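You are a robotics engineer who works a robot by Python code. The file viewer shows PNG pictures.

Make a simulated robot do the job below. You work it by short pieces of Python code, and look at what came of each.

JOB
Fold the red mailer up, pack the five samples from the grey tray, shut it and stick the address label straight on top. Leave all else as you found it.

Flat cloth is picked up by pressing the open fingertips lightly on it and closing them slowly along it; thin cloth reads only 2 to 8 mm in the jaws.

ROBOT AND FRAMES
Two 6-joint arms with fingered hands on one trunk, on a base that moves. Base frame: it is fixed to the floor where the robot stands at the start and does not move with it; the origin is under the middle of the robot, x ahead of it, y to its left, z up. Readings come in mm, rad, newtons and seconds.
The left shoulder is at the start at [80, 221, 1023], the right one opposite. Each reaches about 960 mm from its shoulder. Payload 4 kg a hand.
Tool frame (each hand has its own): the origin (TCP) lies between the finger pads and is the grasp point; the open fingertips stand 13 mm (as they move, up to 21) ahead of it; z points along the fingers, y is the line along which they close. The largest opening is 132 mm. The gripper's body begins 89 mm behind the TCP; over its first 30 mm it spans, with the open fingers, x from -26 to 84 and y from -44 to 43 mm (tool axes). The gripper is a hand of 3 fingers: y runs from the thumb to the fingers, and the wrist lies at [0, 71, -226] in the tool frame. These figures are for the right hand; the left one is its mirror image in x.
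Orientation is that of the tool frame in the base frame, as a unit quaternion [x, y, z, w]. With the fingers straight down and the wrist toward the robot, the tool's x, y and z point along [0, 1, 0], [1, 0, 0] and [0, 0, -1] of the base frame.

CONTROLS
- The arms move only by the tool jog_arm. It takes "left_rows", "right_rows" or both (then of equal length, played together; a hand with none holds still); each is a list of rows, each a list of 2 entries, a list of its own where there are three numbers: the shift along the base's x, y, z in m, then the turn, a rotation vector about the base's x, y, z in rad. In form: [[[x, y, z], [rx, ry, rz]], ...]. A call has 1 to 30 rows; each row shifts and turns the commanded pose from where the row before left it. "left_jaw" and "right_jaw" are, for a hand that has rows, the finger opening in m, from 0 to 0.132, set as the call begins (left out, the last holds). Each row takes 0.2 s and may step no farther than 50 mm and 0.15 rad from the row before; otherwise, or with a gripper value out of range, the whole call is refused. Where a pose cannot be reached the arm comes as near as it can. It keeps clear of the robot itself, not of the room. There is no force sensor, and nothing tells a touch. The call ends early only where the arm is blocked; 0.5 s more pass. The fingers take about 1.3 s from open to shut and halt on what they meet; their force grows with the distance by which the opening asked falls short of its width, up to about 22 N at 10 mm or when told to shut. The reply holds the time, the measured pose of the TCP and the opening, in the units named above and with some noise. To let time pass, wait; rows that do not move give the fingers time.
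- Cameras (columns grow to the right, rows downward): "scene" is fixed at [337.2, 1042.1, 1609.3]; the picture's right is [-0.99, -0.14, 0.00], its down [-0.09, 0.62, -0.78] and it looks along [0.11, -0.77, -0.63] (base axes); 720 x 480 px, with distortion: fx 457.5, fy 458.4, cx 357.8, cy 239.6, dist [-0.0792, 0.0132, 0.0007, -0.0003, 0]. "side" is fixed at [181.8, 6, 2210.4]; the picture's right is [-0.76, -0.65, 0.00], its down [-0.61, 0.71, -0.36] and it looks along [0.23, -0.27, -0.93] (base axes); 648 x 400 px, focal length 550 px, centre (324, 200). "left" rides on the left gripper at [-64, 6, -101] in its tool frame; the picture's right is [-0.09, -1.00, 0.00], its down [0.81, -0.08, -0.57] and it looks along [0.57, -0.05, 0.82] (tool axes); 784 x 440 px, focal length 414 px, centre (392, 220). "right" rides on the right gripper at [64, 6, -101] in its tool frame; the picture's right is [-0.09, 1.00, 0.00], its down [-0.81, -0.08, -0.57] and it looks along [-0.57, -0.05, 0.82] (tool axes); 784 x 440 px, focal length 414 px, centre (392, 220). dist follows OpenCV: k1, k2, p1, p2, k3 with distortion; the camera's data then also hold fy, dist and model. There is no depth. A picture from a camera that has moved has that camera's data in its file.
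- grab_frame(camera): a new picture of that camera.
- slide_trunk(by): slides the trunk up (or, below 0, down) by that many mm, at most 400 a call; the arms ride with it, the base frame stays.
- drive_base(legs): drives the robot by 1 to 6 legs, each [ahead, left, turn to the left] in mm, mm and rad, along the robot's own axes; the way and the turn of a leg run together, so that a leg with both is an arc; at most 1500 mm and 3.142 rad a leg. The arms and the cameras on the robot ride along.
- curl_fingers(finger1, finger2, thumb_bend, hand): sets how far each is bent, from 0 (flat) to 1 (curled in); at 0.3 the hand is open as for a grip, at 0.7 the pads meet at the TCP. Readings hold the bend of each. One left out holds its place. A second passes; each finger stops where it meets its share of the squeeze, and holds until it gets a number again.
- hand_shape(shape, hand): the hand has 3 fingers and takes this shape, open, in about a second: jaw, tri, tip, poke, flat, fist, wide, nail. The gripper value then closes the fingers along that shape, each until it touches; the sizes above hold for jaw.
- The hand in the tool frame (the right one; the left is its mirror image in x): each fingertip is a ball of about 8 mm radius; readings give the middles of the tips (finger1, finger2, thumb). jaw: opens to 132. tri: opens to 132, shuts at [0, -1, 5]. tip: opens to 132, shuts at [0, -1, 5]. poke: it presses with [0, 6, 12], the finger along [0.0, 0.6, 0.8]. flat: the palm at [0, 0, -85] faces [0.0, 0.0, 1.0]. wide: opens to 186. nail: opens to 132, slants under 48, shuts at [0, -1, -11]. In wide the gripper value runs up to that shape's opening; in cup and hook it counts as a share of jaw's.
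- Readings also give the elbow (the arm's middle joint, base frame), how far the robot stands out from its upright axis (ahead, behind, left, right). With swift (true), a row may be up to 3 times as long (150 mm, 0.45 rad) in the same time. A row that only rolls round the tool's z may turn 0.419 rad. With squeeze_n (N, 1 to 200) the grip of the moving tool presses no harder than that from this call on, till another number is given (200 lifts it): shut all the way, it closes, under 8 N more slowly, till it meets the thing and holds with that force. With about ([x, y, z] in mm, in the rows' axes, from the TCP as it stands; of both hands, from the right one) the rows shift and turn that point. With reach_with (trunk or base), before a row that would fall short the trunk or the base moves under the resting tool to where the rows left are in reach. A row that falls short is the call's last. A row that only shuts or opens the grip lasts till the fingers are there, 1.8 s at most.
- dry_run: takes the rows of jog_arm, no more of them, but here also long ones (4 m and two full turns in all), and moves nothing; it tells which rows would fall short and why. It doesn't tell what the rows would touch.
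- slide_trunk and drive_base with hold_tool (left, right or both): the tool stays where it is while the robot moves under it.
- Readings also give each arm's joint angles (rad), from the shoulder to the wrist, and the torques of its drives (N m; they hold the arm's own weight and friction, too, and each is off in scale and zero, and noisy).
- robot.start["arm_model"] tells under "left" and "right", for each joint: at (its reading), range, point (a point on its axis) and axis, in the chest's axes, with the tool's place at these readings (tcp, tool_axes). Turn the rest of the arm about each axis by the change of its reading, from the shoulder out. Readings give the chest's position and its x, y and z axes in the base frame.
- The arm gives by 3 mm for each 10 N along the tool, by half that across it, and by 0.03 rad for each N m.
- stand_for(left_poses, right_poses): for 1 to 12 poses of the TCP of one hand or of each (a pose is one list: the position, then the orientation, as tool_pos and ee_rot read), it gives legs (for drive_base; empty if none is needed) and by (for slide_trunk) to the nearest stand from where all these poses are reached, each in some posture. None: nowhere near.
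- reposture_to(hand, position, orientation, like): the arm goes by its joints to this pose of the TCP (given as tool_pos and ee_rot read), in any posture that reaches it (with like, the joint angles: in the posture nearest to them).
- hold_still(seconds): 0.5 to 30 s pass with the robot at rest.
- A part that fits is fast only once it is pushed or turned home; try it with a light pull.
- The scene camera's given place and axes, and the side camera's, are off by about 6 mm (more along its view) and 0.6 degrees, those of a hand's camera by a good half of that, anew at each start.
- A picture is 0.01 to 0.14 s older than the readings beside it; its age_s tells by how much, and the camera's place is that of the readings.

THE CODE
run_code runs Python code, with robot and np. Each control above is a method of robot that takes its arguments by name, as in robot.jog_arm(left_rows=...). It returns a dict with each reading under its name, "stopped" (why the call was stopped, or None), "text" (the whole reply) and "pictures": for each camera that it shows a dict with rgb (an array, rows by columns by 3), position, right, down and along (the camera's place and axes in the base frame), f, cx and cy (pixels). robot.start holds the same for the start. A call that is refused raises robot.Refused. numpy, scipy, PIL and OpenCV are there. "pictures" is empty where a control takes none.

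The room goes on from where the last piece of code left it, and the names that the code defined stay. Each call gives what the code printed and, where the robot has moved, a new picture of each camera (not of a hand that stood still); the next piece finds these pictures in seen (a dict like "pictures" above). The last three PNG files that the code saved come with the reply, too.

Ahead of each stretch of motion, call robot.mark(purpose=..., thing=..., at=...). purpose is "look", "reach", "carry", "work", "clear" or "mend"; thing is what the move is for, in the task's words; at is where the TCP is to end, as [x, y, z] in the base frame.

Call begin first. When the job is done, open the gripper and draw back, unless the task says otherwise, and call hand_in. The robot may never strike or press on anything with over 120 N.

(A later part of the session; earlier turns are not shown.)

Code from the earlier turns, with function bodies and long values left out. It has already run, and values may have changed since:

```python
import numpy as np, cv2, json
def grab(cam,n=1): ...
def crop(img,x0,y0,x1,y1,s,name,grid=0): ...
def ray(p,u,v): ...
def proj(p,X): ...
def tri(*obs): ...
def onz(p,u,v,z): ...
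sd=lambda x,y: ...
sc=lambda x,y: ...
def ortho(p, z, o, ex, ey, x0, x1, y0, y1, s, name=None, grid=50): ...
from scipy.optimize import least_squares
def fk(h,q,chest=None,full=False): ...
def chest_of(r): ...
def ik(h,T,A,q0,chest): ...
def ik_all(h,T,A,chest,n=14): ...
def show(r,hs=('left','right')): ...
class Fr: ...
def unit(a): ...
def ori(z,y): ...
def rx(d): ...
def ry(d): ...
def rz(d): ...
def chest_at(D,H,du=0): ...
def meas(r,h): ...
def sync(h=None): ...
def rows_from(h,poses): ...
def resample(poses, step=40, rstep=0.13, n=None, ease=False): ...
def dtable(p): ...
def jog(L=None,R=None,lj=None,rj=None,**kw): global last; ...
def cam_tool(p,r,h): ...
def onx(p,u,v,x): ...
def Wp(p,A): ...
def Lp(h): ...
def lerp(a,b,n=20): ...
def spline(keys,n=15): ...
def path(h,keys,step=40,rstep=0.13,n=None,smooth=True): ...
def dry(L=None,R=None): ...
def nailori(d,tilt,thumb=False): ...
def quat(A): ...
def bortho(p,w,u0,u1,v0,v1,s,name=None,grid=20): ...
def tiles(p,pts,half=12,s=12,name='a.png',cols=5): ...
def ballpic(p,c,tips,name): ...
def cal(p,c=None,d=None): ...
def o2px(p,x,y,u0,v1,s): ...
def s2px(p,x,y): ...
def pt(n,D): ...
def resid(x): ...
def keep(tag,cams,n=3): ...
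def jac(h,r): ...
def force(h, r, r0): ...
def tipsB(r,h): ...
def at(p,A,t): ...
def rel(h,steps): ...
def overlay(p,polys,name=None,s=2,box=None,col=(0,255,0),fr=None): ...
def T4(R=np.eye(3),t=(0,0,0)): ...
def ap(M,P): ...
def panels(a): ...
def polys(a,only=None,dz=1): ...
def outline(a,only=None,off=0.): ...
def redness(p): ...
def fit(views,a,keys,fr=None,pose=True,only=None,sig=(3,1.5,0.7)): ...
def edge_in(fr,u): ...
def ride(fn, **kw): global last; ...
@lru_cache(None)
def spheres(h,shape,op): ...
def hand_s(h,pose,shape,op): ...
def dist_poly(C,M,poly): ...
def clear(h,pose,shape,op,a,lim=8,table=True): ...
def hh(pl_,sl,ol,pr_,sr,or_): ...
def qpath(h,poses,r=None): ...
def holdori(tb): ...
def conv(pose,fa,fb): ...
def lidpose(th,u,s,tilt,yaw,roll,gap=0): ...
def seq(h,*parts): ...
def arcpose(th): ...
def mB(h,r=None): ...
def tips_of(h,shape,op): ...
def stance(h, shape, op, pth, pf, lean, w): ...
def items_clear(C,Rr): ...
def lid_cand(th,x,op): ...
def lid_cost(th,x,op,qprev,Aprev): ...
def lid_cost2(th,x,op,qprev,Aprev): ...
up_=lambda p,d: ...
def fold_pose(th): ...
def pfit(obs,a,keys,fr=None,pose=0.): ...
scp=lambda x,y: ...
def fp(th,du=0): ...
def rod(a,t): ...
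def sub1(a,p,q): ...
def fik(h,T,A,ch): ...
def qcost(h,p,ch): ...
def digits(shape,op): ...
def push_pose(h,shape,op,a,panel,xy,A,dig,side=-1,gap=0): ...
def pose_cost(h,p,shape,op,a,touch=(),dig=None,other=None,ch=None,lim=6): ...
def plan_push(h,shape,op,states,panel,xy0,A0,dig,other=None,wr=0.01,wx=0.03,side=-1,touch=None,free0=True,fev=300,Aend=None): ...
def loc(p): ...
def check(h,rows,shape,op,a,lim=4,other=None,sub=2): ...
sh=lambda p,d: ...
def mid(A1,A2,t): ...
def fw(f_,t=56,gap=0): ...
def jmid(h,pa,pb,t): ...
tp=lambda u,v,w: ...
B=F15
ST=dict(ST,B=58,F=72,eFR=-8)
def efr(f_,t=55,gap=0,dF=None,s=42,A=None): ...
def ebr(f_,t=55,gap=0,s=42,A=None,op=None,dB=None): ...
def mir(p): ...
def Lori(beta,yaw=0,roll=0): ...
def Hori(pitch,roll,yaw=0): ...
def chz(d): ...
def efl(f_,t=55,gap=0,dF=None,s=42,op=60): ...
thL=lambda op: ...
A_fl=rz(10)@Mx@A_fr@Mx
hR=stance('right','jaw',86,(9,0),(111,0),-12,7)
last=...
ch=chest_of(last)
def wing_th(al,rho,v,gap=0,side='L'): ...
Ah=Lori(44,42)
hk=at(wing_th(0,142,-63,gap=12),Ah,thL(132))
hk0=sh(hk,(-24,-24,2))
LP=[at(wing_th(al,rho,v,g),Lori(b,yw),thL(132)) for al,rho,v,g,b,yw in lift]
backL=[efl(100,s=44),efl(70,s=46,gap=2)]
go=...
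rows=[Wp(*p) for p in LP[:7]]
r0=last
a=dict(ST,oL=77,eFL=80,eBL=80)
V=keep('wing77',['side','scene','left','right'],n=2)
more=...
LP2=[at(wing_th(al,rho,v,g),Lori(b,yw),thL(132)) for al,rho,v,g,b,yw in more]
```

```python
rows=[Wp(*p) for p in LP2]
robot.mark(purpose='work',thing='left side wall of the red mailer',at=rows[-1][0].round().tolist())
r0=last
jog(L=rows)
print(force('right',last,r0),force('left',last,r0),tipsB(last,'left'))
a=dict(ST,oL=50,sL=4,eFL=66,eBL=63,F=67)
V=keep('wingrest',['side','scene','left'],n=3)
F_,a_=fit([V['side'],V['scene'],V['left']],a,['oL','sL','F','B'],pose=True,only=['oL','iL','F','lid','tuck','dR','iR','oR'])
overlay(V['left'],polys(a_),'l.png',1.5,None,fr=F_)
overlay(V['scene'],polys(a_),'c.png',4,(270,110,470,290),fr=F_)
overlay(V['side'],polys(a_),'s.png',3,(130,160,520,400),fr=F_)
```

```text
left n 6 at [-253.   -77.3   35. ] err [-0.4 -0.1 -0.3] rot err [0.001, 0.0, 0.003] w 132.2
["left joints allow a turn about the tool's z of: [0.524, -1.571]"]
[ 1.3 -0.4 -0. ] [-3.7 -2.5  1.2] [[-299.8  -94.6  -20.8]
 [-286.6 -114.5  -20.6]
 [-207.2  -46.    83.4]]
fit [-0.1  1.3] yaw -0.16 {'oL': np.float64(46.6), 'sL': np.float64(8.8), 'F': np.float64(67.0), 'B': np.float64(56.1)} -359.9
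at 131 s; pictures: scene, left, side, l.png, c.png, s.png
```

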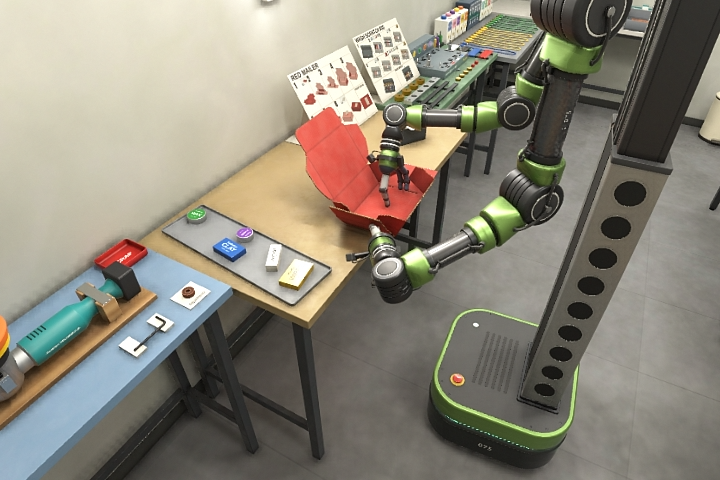

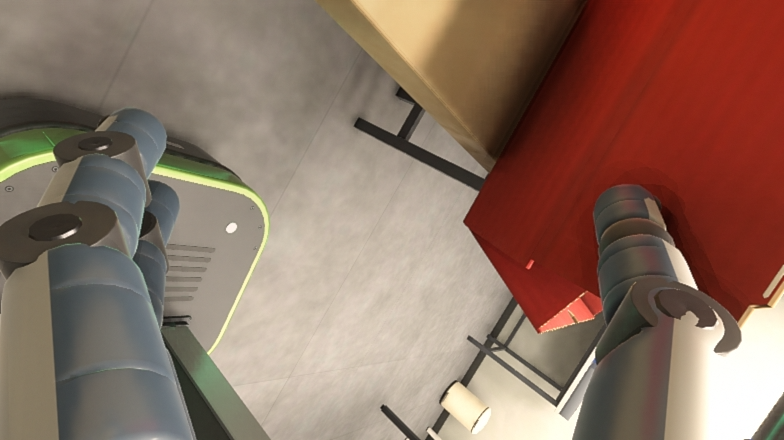

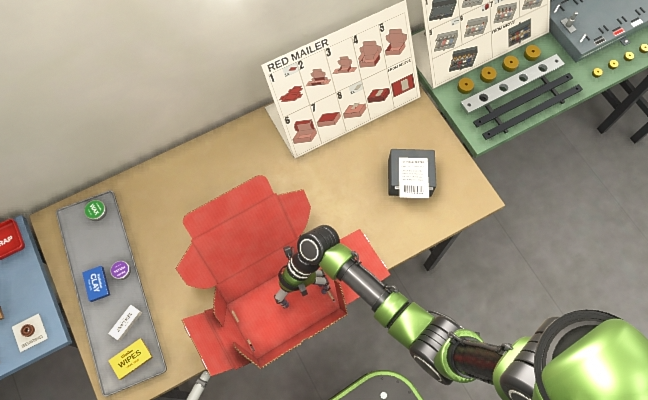

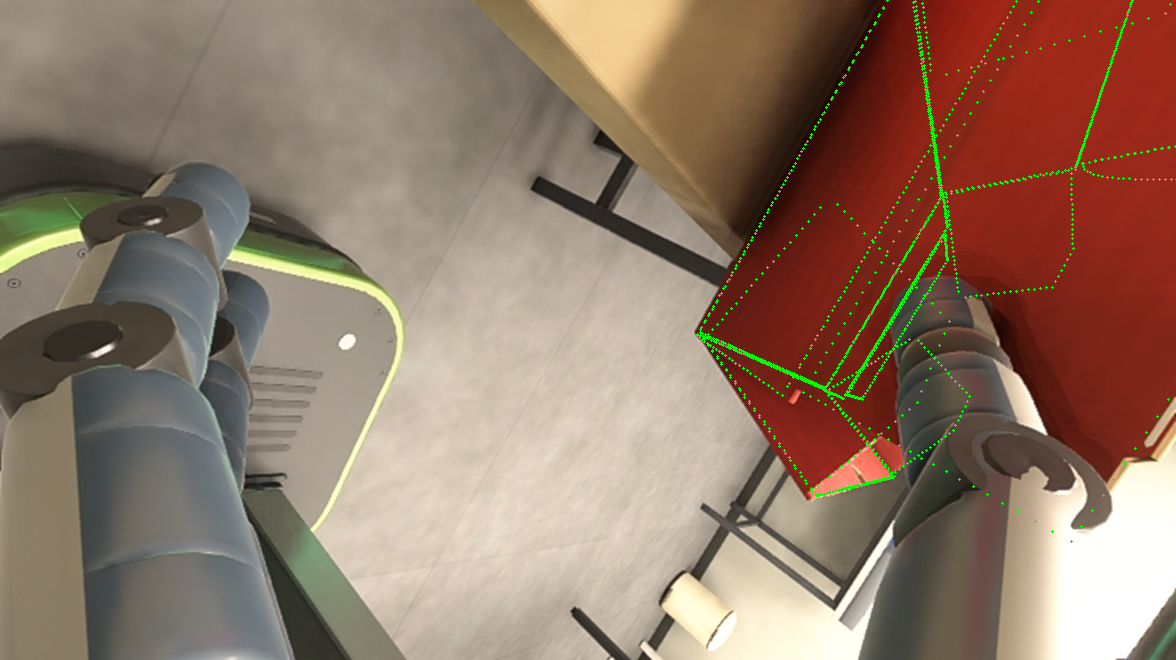

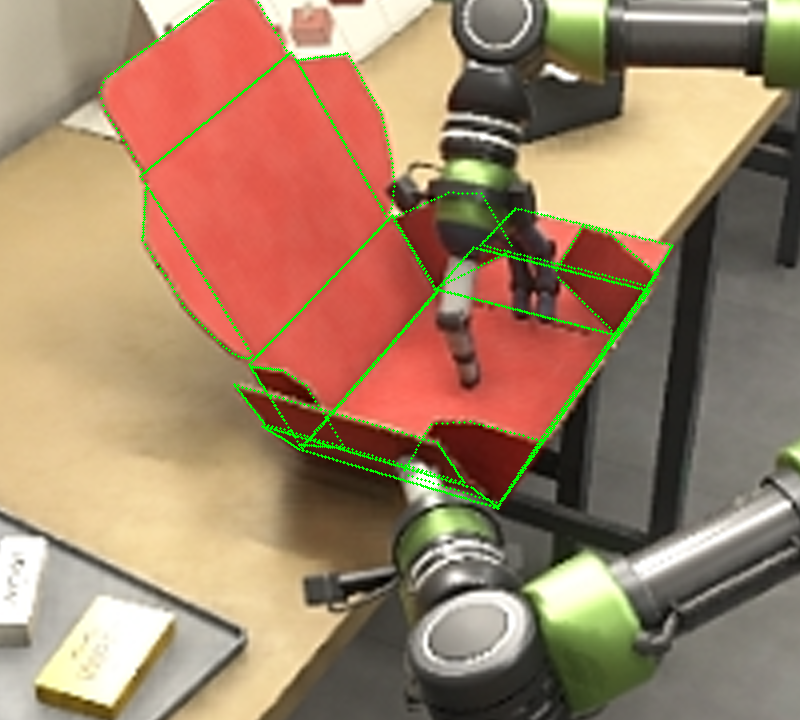

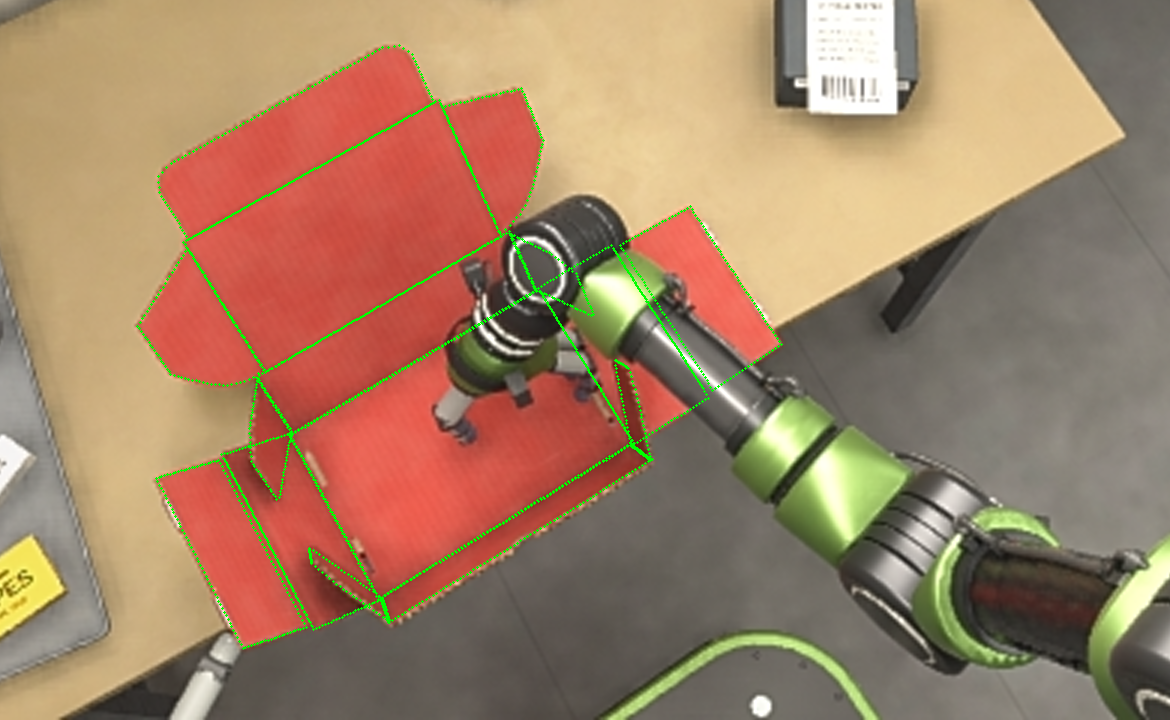

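```python
ST.update(F=65.5,B=56,oL=47,sL=7,eFL=66,eBL=62,eFR=72,eBR=69)
def digit_pts(h,pose,op,which,shape='jaw',n=12):
    F_,T_=digits(shape,op); c=T_ if which=='th' else F_; x={'th':0,'f1':12,'f2':-12}[which]*(1 if h=='right' else -1)
    P=[];R_=[];S=[]
    for a,b,r0,r1,s0 in ((c[3],c[2],8,9,0),(c[2],c[1],9.5,11,None)):
        L_=np.linalg.norm(b-a); s0=S[-1] if s0 is None else s0
        for t in np.linspace(0,1,n): p=a+(b-a)*t; P.append([x,p[0],p[1]]); R_.append(r0+(r1-r0)*t); S.append(s0+L_*t)
    return np.array(P)@pose[1].T+pose[0],np.array(R_),np.array(S)
def ear_pt(a,e,t):
    s=np.interp(t,[0,51,74.5],[73,69.8,57]); sg=-1 if e in('eBR','eFL') else 1
    return ap(panels(a)[e][0],[(sg*s,t)])[0]
def dig_at(h,pose,op,which,s):
    P,R_,S=digit_pts(h,pose,op,which); return np.array([np.interp(s,S,P[:,i]) for i in range(3)]),np.interp(s,S,R_)
def Hsolve(a,tB=52,tF=52,s=11,pitch=8,op0=100,op=None):
    pb=ear_pt(a,'eBR',tB); pf=ear_pt(a,'eFR',tF)
    def mk(x): return (x[:3].copy(),Hori(pitch,x[3],x[4]))
    def res(x):
        p=mk(x); o=op if op is not None else float(np.clip(x[5],2,132))
        c1,r1=dig_at('right',p,o,'th',s); c2,r2=dig_at('right',p,o,'f1',s)
        return np.r_[c1-pb-[0,0,r1+.5],c2-pf-[0,0,r2+.5],0.02*x[4],1e-3*(x[5]-o)]
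    r=least_squares(res,[130,0,90,5,0,op0],diff_step=1e-2,x_scale=1); return mk(r.x),(op if op is not None else r.x[5]),r.x,r.fun
HS=[]
for Fv,Bv,e1,e2 in ((65.5,56,72,69),(70,64,80,78),(75,72,88,87),(80,79,94,94),(84,84,98,98),(87.5,87.5,100,100)):
    a=dict(ST,F=Fv,B=Bv,eFR=e1,eBR=e2); p,o,x,f=Hsolve(a); HS.append((p,o,a))
    q,s_,el=fik('right',*Wp(*p),ch); print(Fv,Bv,x.round(1),f[:6].round(1),q.round(),clear('right',p,'jaw',min(o,132),a,lim=7))
```

```text
65.5 56 [131.9   7.5  99.2   4.5  -0.8 130.9] [-0.  0. -0.  0. -0.  0.] [ 20.  -0.  70.  89. -65. 161.] {'thd/eBR-': 3, 'thd/eBR+': 0, 'thT/eBR+': 4, 'f1d/eFR-': 1, 'f1d/eFR+': 1, 'f1T/eFR+': 4}
70 64 [123.8   4.7  98.6   4.9  -0.6 102. ] [-0.  0. -0.  0. -0.  0.] [ 19.  -1.  71.  89. -64. 161.] {'thd/eBR-': 1, 'thd/eBR+': 1, 'thT/eBR+': 4, 'f1d/eFR-': 1, 'f1d/eFR+': 1, 'f1T/eFR+': 4}
75 72 [116.3   2.9  96.2   6.2  -0.1  76. ] [-0. -0. -0.  0.  0.  0.] [ 18.  -1.  71.  88. -64. 162.] {'thd/eBR-': 1, 'thd/eBR+': 1, 'thT/eBR+': 5, 'f1d/eFR-': 1, 'f1d/eFR+': 1, 'f1T/eFR+': 4}
80 79 [111.2   1.5  92.7   8.1   0.8  54.3] [ 0.  0.  0. -0. -0. -0.] [ 17.  -1.  71.  87. -63. 164.] {'thd/eBR-': 0, 'thd/eBR+': 1, 'thT/eBR+': 5, 'f1d/eFR-': 0, 'f1d/eFR+': 1, 'f1T/eFR+': 4}
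84 84 [108.    0.9  89.4  10.    1.   41.4] [ 0.  0.  0. -0. -0. -0.] [ 16.  -1.  70.  86. -63. 166.] {'thm/eBR-': 6, 'thd/eBR-': 0, 'thd/eBR+': 1, 'thT/eBR+': 5, 'f1d/eFR-': 0, 'f1d/eFR+': 1, 'f1T/eFR+': 4}
87.5 87.5 [106.4   1.1  86.6  11.3   1.2  32.2] [ 0.  0.  0. -0. -0. -0.] [ 16.  -0.  70.  85. -62. 167.] {'thm/eBR-': 5, 'thd/eBR-': 0, 'thd/eBR+': 1, 'thT/eBR+': 5, 'f1d/eFR-': 0, 'f1d/eFR+': 0, 'f1T/eFR+': 3}
at 131 s; pictures: none, as the robot has not moved
```

```python
a0=dict(ST); H0,o0,x,f=Hsolve(a0,tB=52,tF=52,s=13,op=132); print(x.round(1),f.round(1))
Hup=sh(H0,(6,0,22)); pR=Lp('right')
Rk=[(np.array([60,-8,60.]),pR[1]),(np.array([80,-12,125.]),jmid('right',pR,Hup,0.2)[1]),(np.array([125,-10,160.]),jmid('right',pR,Hup,0.5)[1]),(np.array([145,0,148.]),jmid('right',pR,Hup,0.8)[1]),Hup]
Rr_=path('right',Rk,step=38,rstep=0.14)
check('right',Rr_,'jaw',132,ST,lim=20)
print([clear('right',loc(p),'jaw',86,ST,lim=12) for p in Rr_[:5]])
dry(R=Rr_)
```

```text
[130.1   7.6  99.1   4.5  -0.8 132. ] [-0.  -0.3 -0.   0.   0.3  0.  -0.   0. ]
0 [60. -7. 50.] [-13  10  82  39 -87 116]    {'f1T/base+': 19, 'thT/base+': 15, 'f1d/eFR+': 11, 'f1T/eFR+': 9, 'f2m/eFR+': 13, 'f2d/eFR+': 2, 'f2T/eFR+': -1, 'f1T/oR+': 17, 'f1T/table': 19, 'thT/table': 17}
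1 [63. -9. 81.] [-11   9  87  42 -89 122]    {'f1d/eFR+': 14, 'f1T/eFR+': 10, 'f2m/eFR+': 16, 'f2d/eFR+': 5, 'f2T/eFR+': 2}
2 [ 71. -11. 106.] [ -8   9  90  45 -91 129]    {'f1d/eFR+': 15, 'f1T/eFR+': 10, 'f2d/eFR+': 8, 'f2T/eFR+': 2}
3 [ 80. -12. 125.] [ -5   8  93  48 -92 135]    {'f1T/eFR+': 15, 'f2T/eFR+': 20}
4 [ 90. -13. 137.] [ -1   8  94  52 -92 140]    {}
5 [102. -13. 148.] [  3   7  94  55 -91 144]    {}
6 [115. -12. 156.] [  6   6  95  58 -91 149]    {}
7 [124. -10. 160.] [ 10   6  94  61 -89 153]    {}
8 [131.  -8. 159.] [ 13   5  92  64 -87 155]    {}
9 [138.  -5. 157.] [ 15   4  90  67 -84 158]    {}
10 [143.  -2. 153.] [ 18   3  87  70 -81 160]    {}
11 [145.  -0. 149.] [ 19   2  85  73 -78 163]    {}
12 [144.   2. 143.] [ 20   1  83  77 -75 164]    {}
13 [142.   5. 133.] [ 21   0  79  82 -71 165]    {}
14 [136.   8. 121.] [ 21  -1  75  87 -66 165]    {}
[{}, {}, {}, {}, {}]
dry: every row is in reach
at 131 s; pictures: scene, side
```

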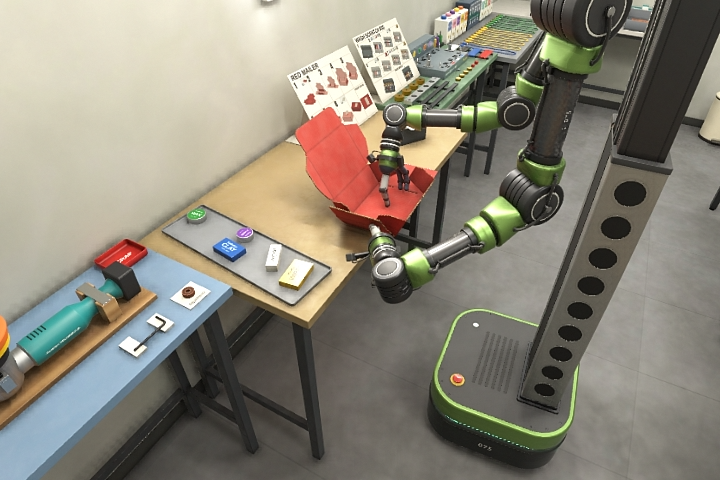

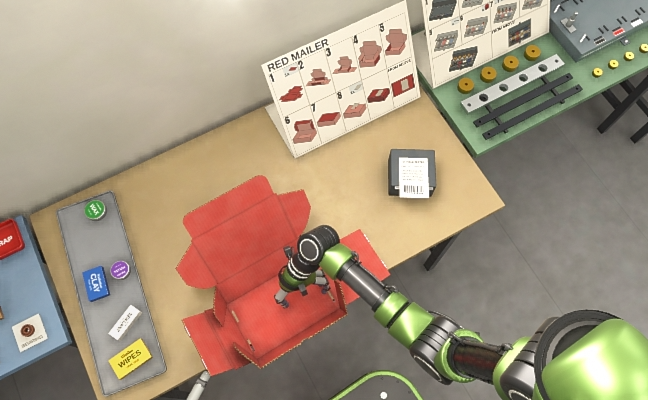

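```python
Rk=[(np.array([42,-4,52.]),pR[1]),(np.array([62,-8,122.]),jmid('right',pR,Hup,0.2)[1]),(np.array([115,-8,158.]),jmid('right',pR,Hup,0.5)[1]),(np.array([142,0,146.]),jmid('right',pR,Hup,0.8)[1]),sh(H0,(3,0,14))]
Rr_=path('right',Rk,step=38,rstep=0.14)
cl=[clear('right',loc(p),'jaw',132,ST,lim=12) for p in Rr_]; print(cl, clear('right',pR,'jaw',120,ST,lim=12))
robot.mark(purpose='reach',thing='right ears of the red mailer',at=Rr_[-1][0].round().tolist())
if min([99]+[v for c in cl for v in c.values()])>=6:
    jog(R=Rr_,rj=132)
    print(tipsB(last,'right'),np.degrees(last['right_joint angles']).round())
    V=keep('Hup',['side','scene','right'],n=3)
    overlay(V['right'],polys(ST),'r.png',1.5,None,fr=B)
    overlay(V['scene'],polys(ST),'c.png',4,(270,110,470,290),fr=B)
    overlay(V['side'],polys(ST),'s.png',3,(130,160,520,400),fr=B)
```

```text
[{}, {}, {}, {}, {}, {}, {}, {}, {}, {}, {}, {}, {}, {}, {}] {'f1d/base+': 4, 'f1T/base+': 0, 'f2d/base+': 9, 'f2T/base+': 3, 'thd/base+': 2, 'thT/base+': -4, 'f2d/eFR+': 8, 'f2T/eFR+': 10, 'f1d/oR+': 3, 'f1T/oR+': -2, 'f2d/oR+': 8, 'f2T/oR+': 2, 'f1d/table': 5, 'f1T/table': 0, 'f2d/table': 10, 'f2T/table': 4, 'thd/table': 4, 'thT/table': -2}
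right n 15 at [133.2   7.6 112.6] err [ 0.1  0.  -0.5] rot err [0.0, -0.004, -0.001] w 132.2
["right joints allow a turn about the tool's z of: [0.0, -1.396]"]
[[127.8 -67.4 105.9]
 [124.6 -65.1 130. ]
 [130.5  81.9 105. ]] [ 20.  -1.   0.  74.  87. -66. 164.]
at 135 s; pictures: scene, right, side, r.png, c.png, s.png
```

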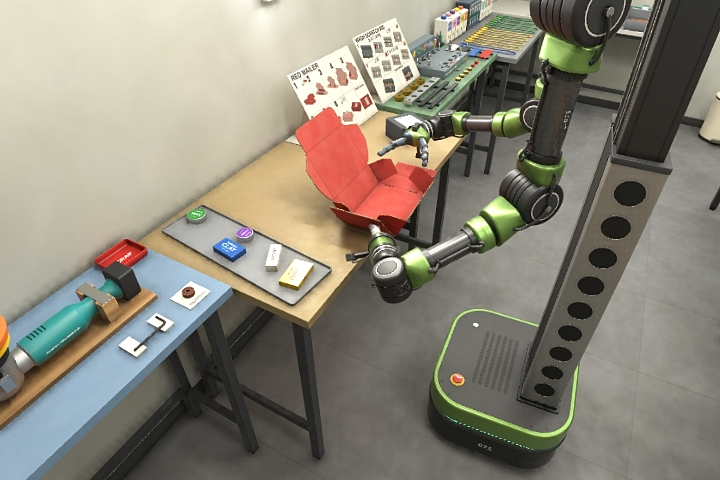

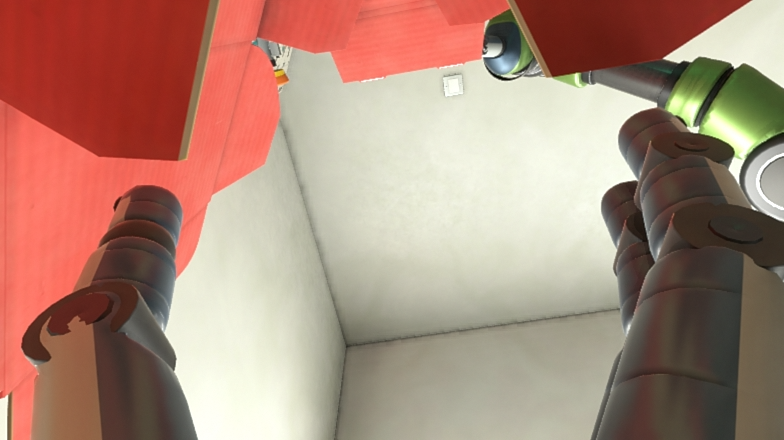

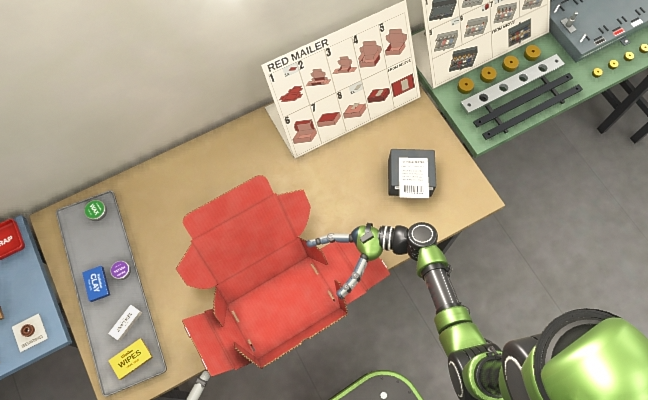

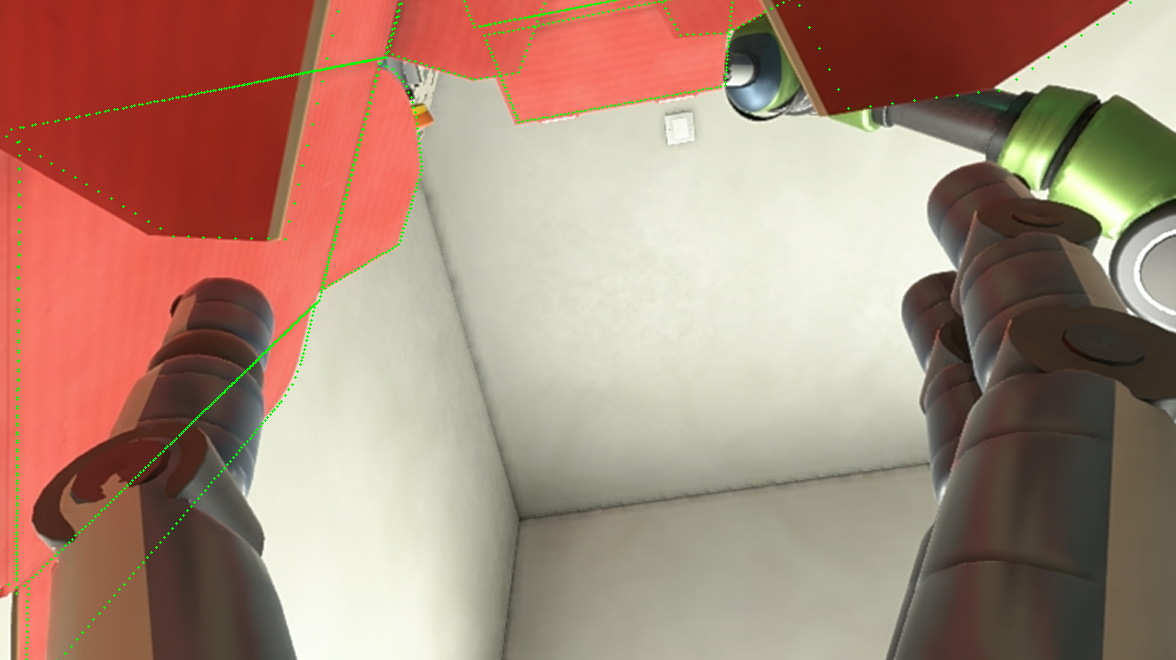

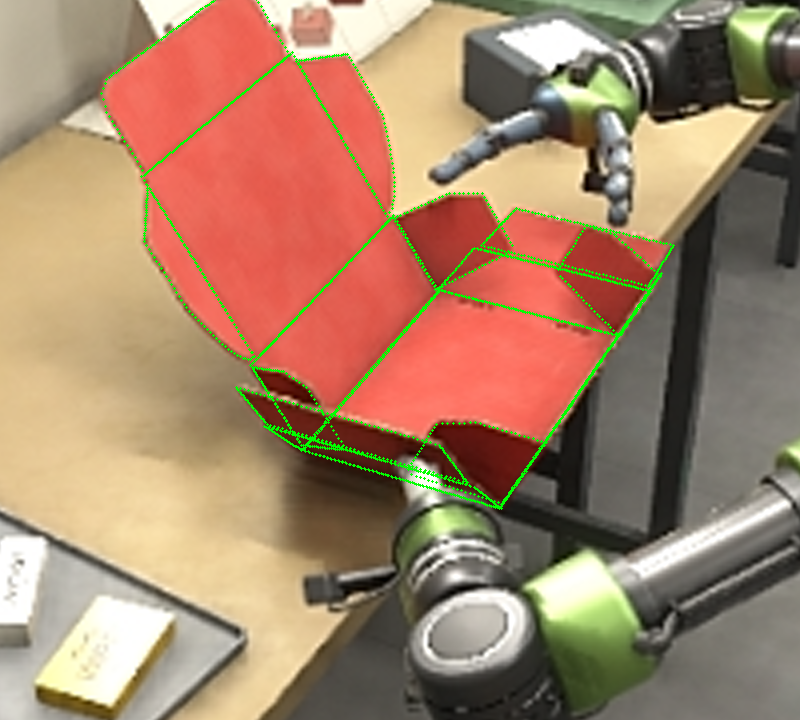

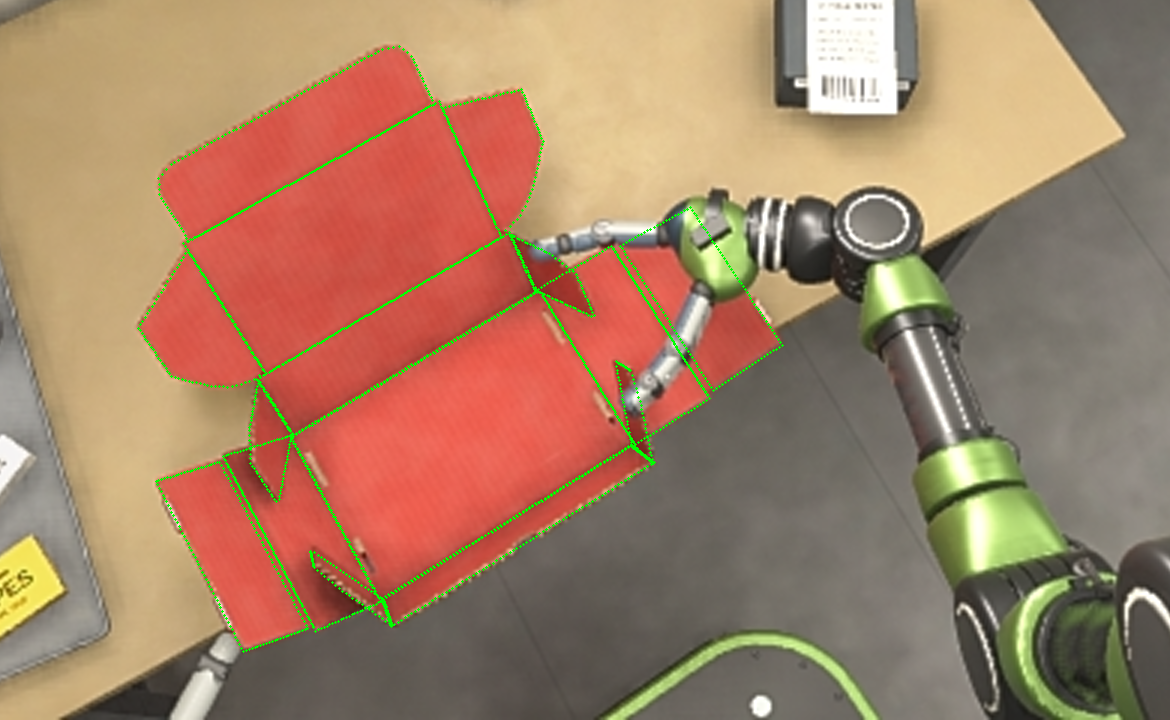

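```python
obs=[(V['right'],'eBR',(-69.8,51),(100,156)),(V['right'],'eBR',(-57,74.5),(183,160)),(V['right'],'eFR',(69.8,51),(667,58)),(V['right'],'eFR',(57,74.5),(547,77))]
F_,a_=pfit(obs,ST,['F','B','eFR','eBR'],pose=0.7)
ST.update({k:float(a_[k]) for k in ('F','B','eFR','eBR')})
H0,o0,x,f=Hsolve(ST,tB=52,tF=52,s=13,op=132); print(x.round(1),f.round(1))
rows=[Wp(*up_(H0,3)),Wp(*up_(H0,-4))]
robot.mark(purpose='work',thing='front and back walls of the red mailer',at=rows[-1][0].round().tolist())
rH=last
jog(R=rows)
print(force('right',last,rH),tipsB(last,'right'))
V=keep('H0',['side','right'],n=2)
overlay(V['right'],polys(ST),'r.png',1.5,None,fr=B)
overlay(V['side'],polys(ST),'s.png',3,(130,160,520,400),fr=B)
```

```text
pfit [0.1 0.1 0.1] {'F': 64.2, 'B': 54.2, 'eFR': 78.2, 'eBR': 69.8} [ 1.1  0.7 -0.6  0.8 -1.8  0.6  1.9 -0.3]
[127.1   8.8  99.6   4.9  -2.6 132. ] [-0.1 -1.9 -0.   0.1  1.9  0.  -0.1  0. ]
right n 2 at [127.    7.9  97.9] err [-0.1 -0.9  2.2] rot err [0.006, -0.002, 0.002] w 132.2
["right joints allow a turn about the tool's z of: [0.0, -1.396]"]
[ 1.7 -1.  -1.5] [[119.3 -66.9  91.2]
 [116.2 -64.5 115.3]
 [126.6  82.3  90.3]]
at 136 s; pictures: scene, right, side, r.png, s.png
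```

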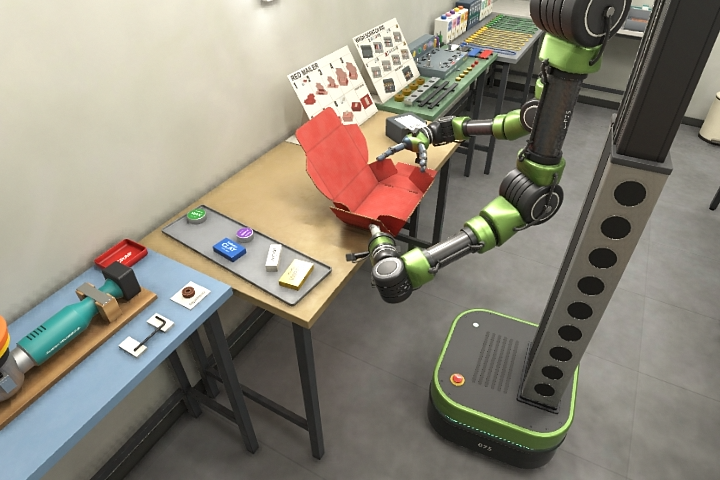

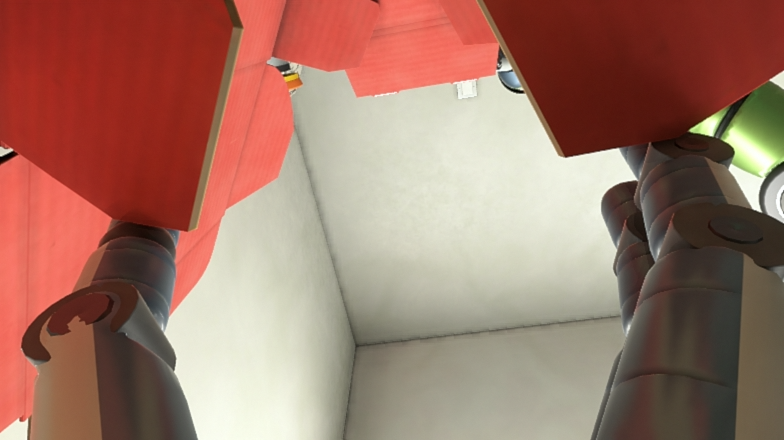

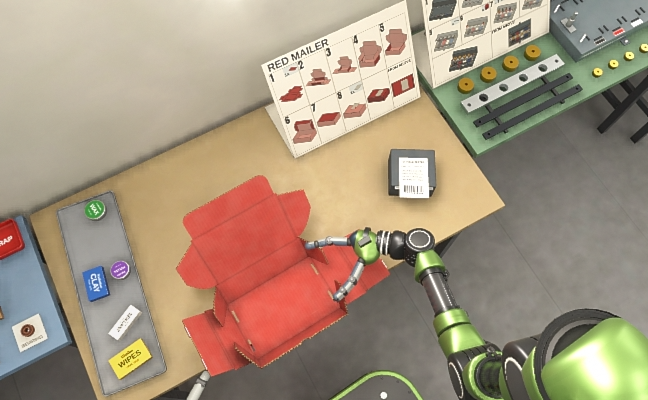

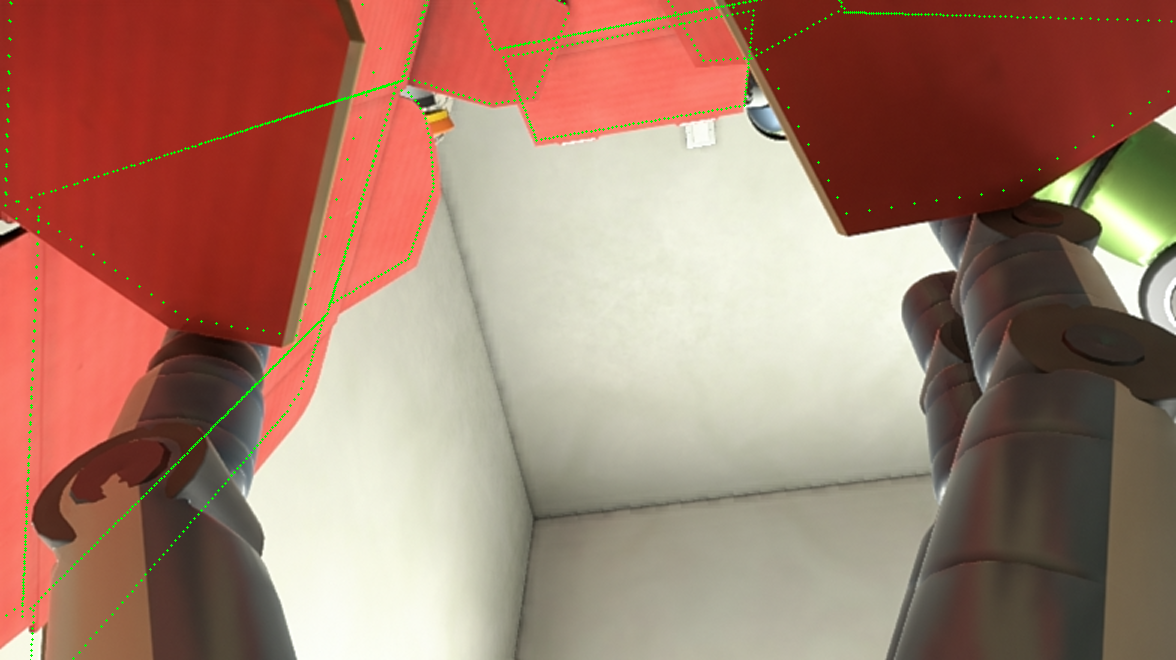

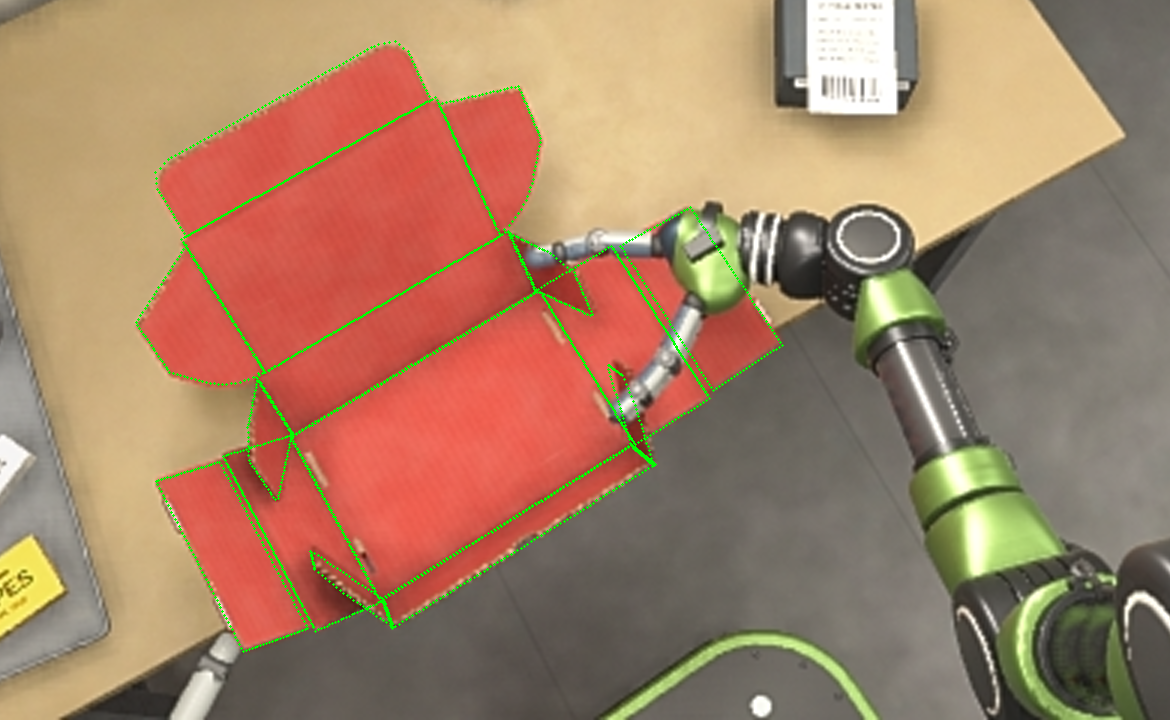

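```python
HS=[]
for Fv,Bv,e1,e2 in ((70,63,84,78),(75,72,90,87),(80,79,95,94),(84,84,98,98),(87.5,87.5,100,100)):
    a=dict(ST,F=Fv,B=Bv,eFR=e1,eBR=e2); p,o,x,f=Hsolve(a,tB=53,tF=52,s=13); HS.append((p,o,a)); print(x.round(1))
def wingst(a,oL,psi,side='L'): return dict(a,**{'o'+side:oL,'s'+side:min(psi,90),'i'+side:max(psi-90,0),'eF'+side:max(66,oL),'eB'+side:max(62,oL)})
def Lpush(oL,psi,t,v,A,op=60,gap=0): return push_pose('left','jaw',op,wingst(ST,oL,psi),'iL',(v,t),A,'th',gap=gap)
LS=[Lpush(68,8,42,-44,Lori(48,30)),Lpush(83,10,45,-42,Lori(50,26)),Lpush(89,12,48,-40,Lori(50,24))]
for p,(oL,ps),hs in zip(LS,((68,8),(83,10),(89,12)),HS):
    print(p[0].round(),fik('left',*Wp(*p),ch)[0].round(),clear('left',p,'jaw',60,wingst(hs[2],oL,ps),lim=12))
Lr=path('left',[LS[0]],step=36); print(len(Lr))
Rr_=[Wp(*up_(HS[0][0],-5))]
robot.mark(purpose='work',thing='front, back and left walls of the red mailer',at=Wp(*HS[-1][0])[0].round().tolist())
jog(L=Lr,R=Rr_,lj=60,rj=HS[0][1])
print(force('right',last,rH),tipsB(last,'right'))
a=wingst(HS[0][2],68,8)
V=keep('H1',['side','right'],n=2)
overlay(V['right'],polys(a),'r.png',1.5,None,fr=B)
overlay(V['side'],polys(a),'s.png',3,(130,160,520,400),fr=B)
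```

```text
[120.1   5.5  98.7   4.9  -2.4 102.3]
[113.6   2.6  95.9   6.4  -1.1  73.4]
[109.2   1.   92.4   8.4   0.3  50.7]
[106.3   0.5  89.1  10.5   1.3  38. ]
[104.8   0.6  86.2  12.    1.6  28.7]
[-200.  -60.   93.] [ 34. -10.  94.  81. -95.  83.] {'thm/iL-': 1, 'thd/iL-': 0, 'thT/iL-': 0}
[-168.  -56.  106.] [ 28. -11.  98.  80. -93.  87.] {'thm/iL-': 8, 'thd/iL-': 2, 'thT/iL-': 0}
[-153.  -53.  110.] [ 25. -11.  99.  80. -92.  88.] {'thm/iL-': 12, 'thd/iL-': 3, 'thT/iL-': 0}
3
left n 3 at [-200.7  -59.9   93.7] err [-0.9 -0.1  0.6] rot err [0.004, -0.002, 0.003] w 65.3
right n 3 at [119.    4.3  94.7] err [-1.1 -1.1  1. ] rot err [0.002, -0.005, -0.002] w 74.2
["left joints allow a turn about the tool's z of: [0.524, -1.396]", "right joints allow a turn about the tool's z of: [0.0, -1.396]"]
[ 0.9 -1.2 -0.8] [[112.3 -41.8  85. ]
 [108.5 -38.4 109. ]
 [115.2  45.6  89.7]]
at 138 s; pictures: scene, right, left, side, r.png, s.png
```

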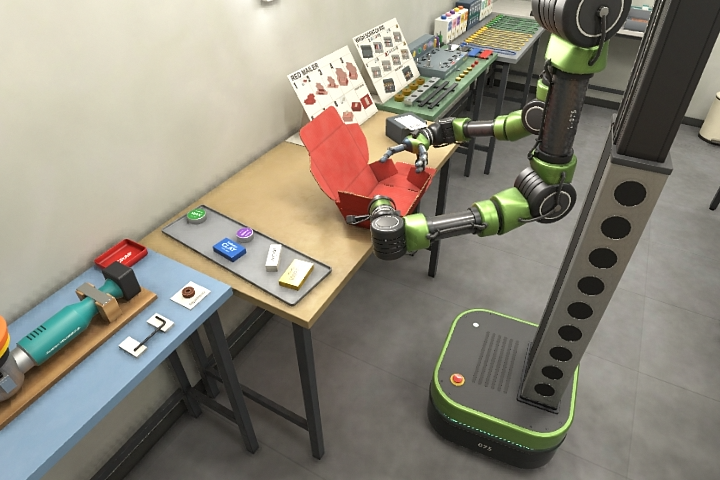

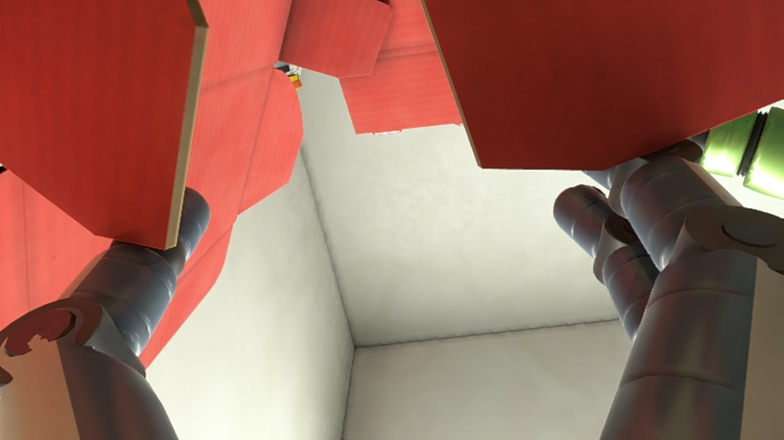

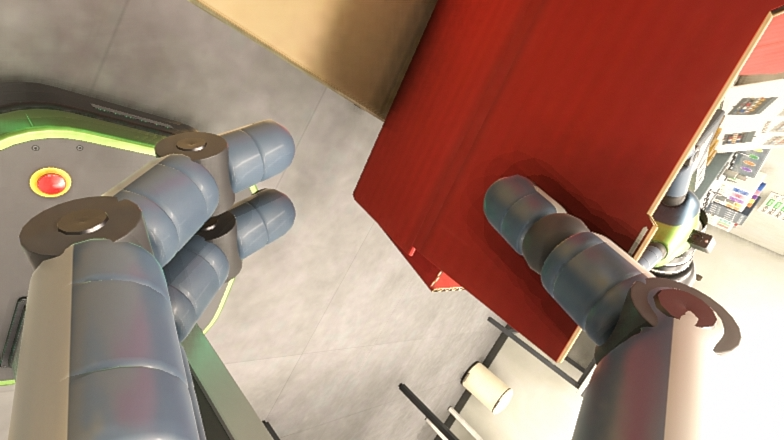

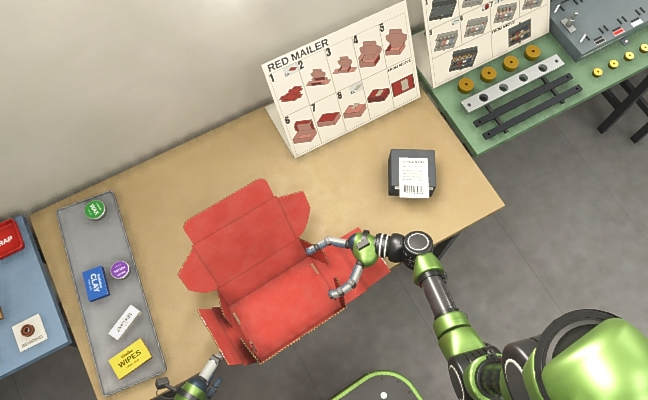

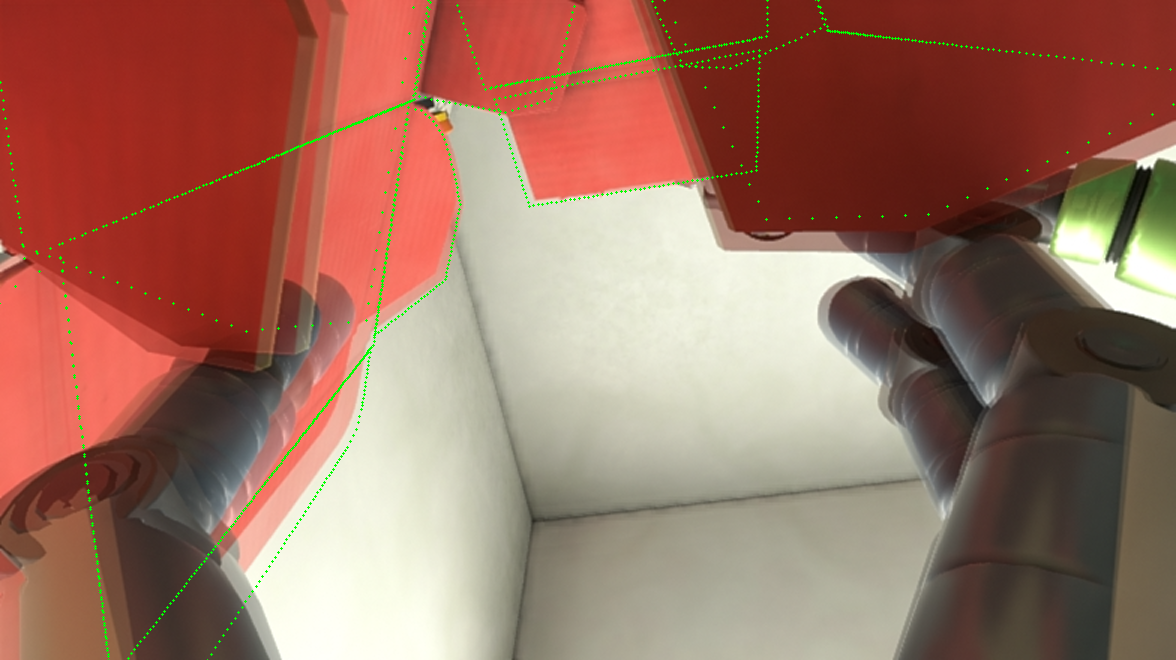

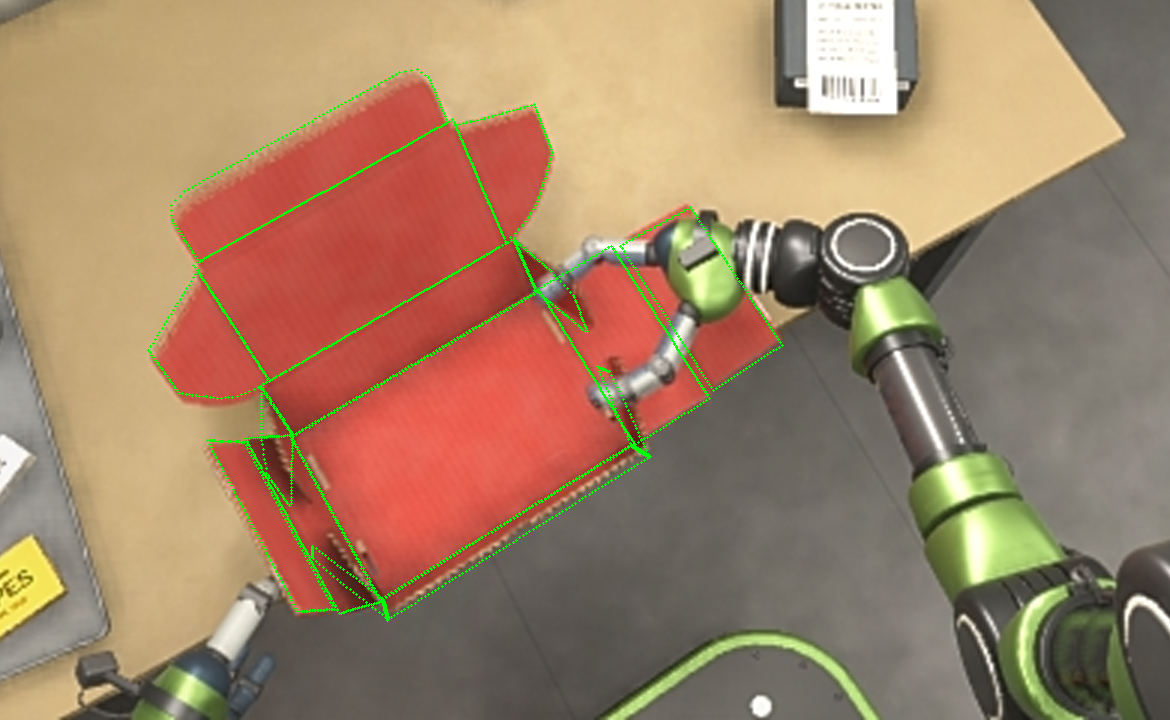

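```python
print(last['text'])
g=robot.grab_frame(camera='right'); print(g.keys()); print(g['text'][:1500])
V=keep('H1b',['side','scene','right','left'],n=2)
overlay(V['right'],polys(a),'r.png',1.5,None,fr=B)
overlay(V['scene'],polys(a),'c.png',4,(270,110,470,290),fr=B)
overlay(V['side'],polys(a),'s.png',3,(130,160,520,400),fr=B)
```

```text
clock: 136.8
left_tool_pos: [430.3, 94.2, 894.1]
left_ee_rot: [-0.098, 0.928, -0.358, 0.039]
left_gripper_width: 65.3
left_shape: jaw
left_bend: [0.5, 0.5, 0.51]
left_fingertips: [[-12.5, 42.3, 6.1], [11.8, 40.5, 6.0], [-0.3, -41.0, 4.1]]
left_joint angles: [0.599, -0.183, 0.0, 1.651, 1.422, -1.656, 1.452]
left_joint torques: [-0.27, 3.55, -0.51, 7.74, 1.07, -0.32, -0.02]
left_elbow: [67.3, 190.9, 1087.3]
right_tool_pos: [392.0, -229.7, 895.1]
right_ee_rot: [-0.404, 0.639, 0.394, 0.522]
right_gripper_width: 74.2
right_shape: jaw
right_bend: [0.47, 0.47, 0.53]
right_fingertips: [[12.7, 45.5, 6.0], [-11.8, 44.3, 6.5], [0.7, -41.3, 6.3]]
right_joint angles: [0.318, -0.035, 0.0, 1.255, 1.571, -1.08, 2.798]
right_joint torques: [-0.31, 4.97, -1.23, 6.12, 0.62, -0.48, -0.21]
right_elbow: [-6.1, -240.4, 1085.7]
left joints allow a turn about the tool's z of: [0.524, -1.396]
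right joints allow a turn about the tool's z of: [0.0, -1.396]
trunk travel left (down, up): [-716.0, 124.0]
robot x, y, heading: [-41.3, 12.2, -0.287]
stands out: [554.0, 290.0, 448.0, 384.0]
chest position: [-40.8, 9.0, 1462.3]
chest axes: [[0.96, -0.2801, -0.0013], [0.2801, 0.96, -0.0001], [0.0013, -0.0003, 1.0]]
dict_keys(['stopped', 'text', 'taken', 'pictures'])
taken
at 138 s; pictures: r.png, c.png, s.png
```

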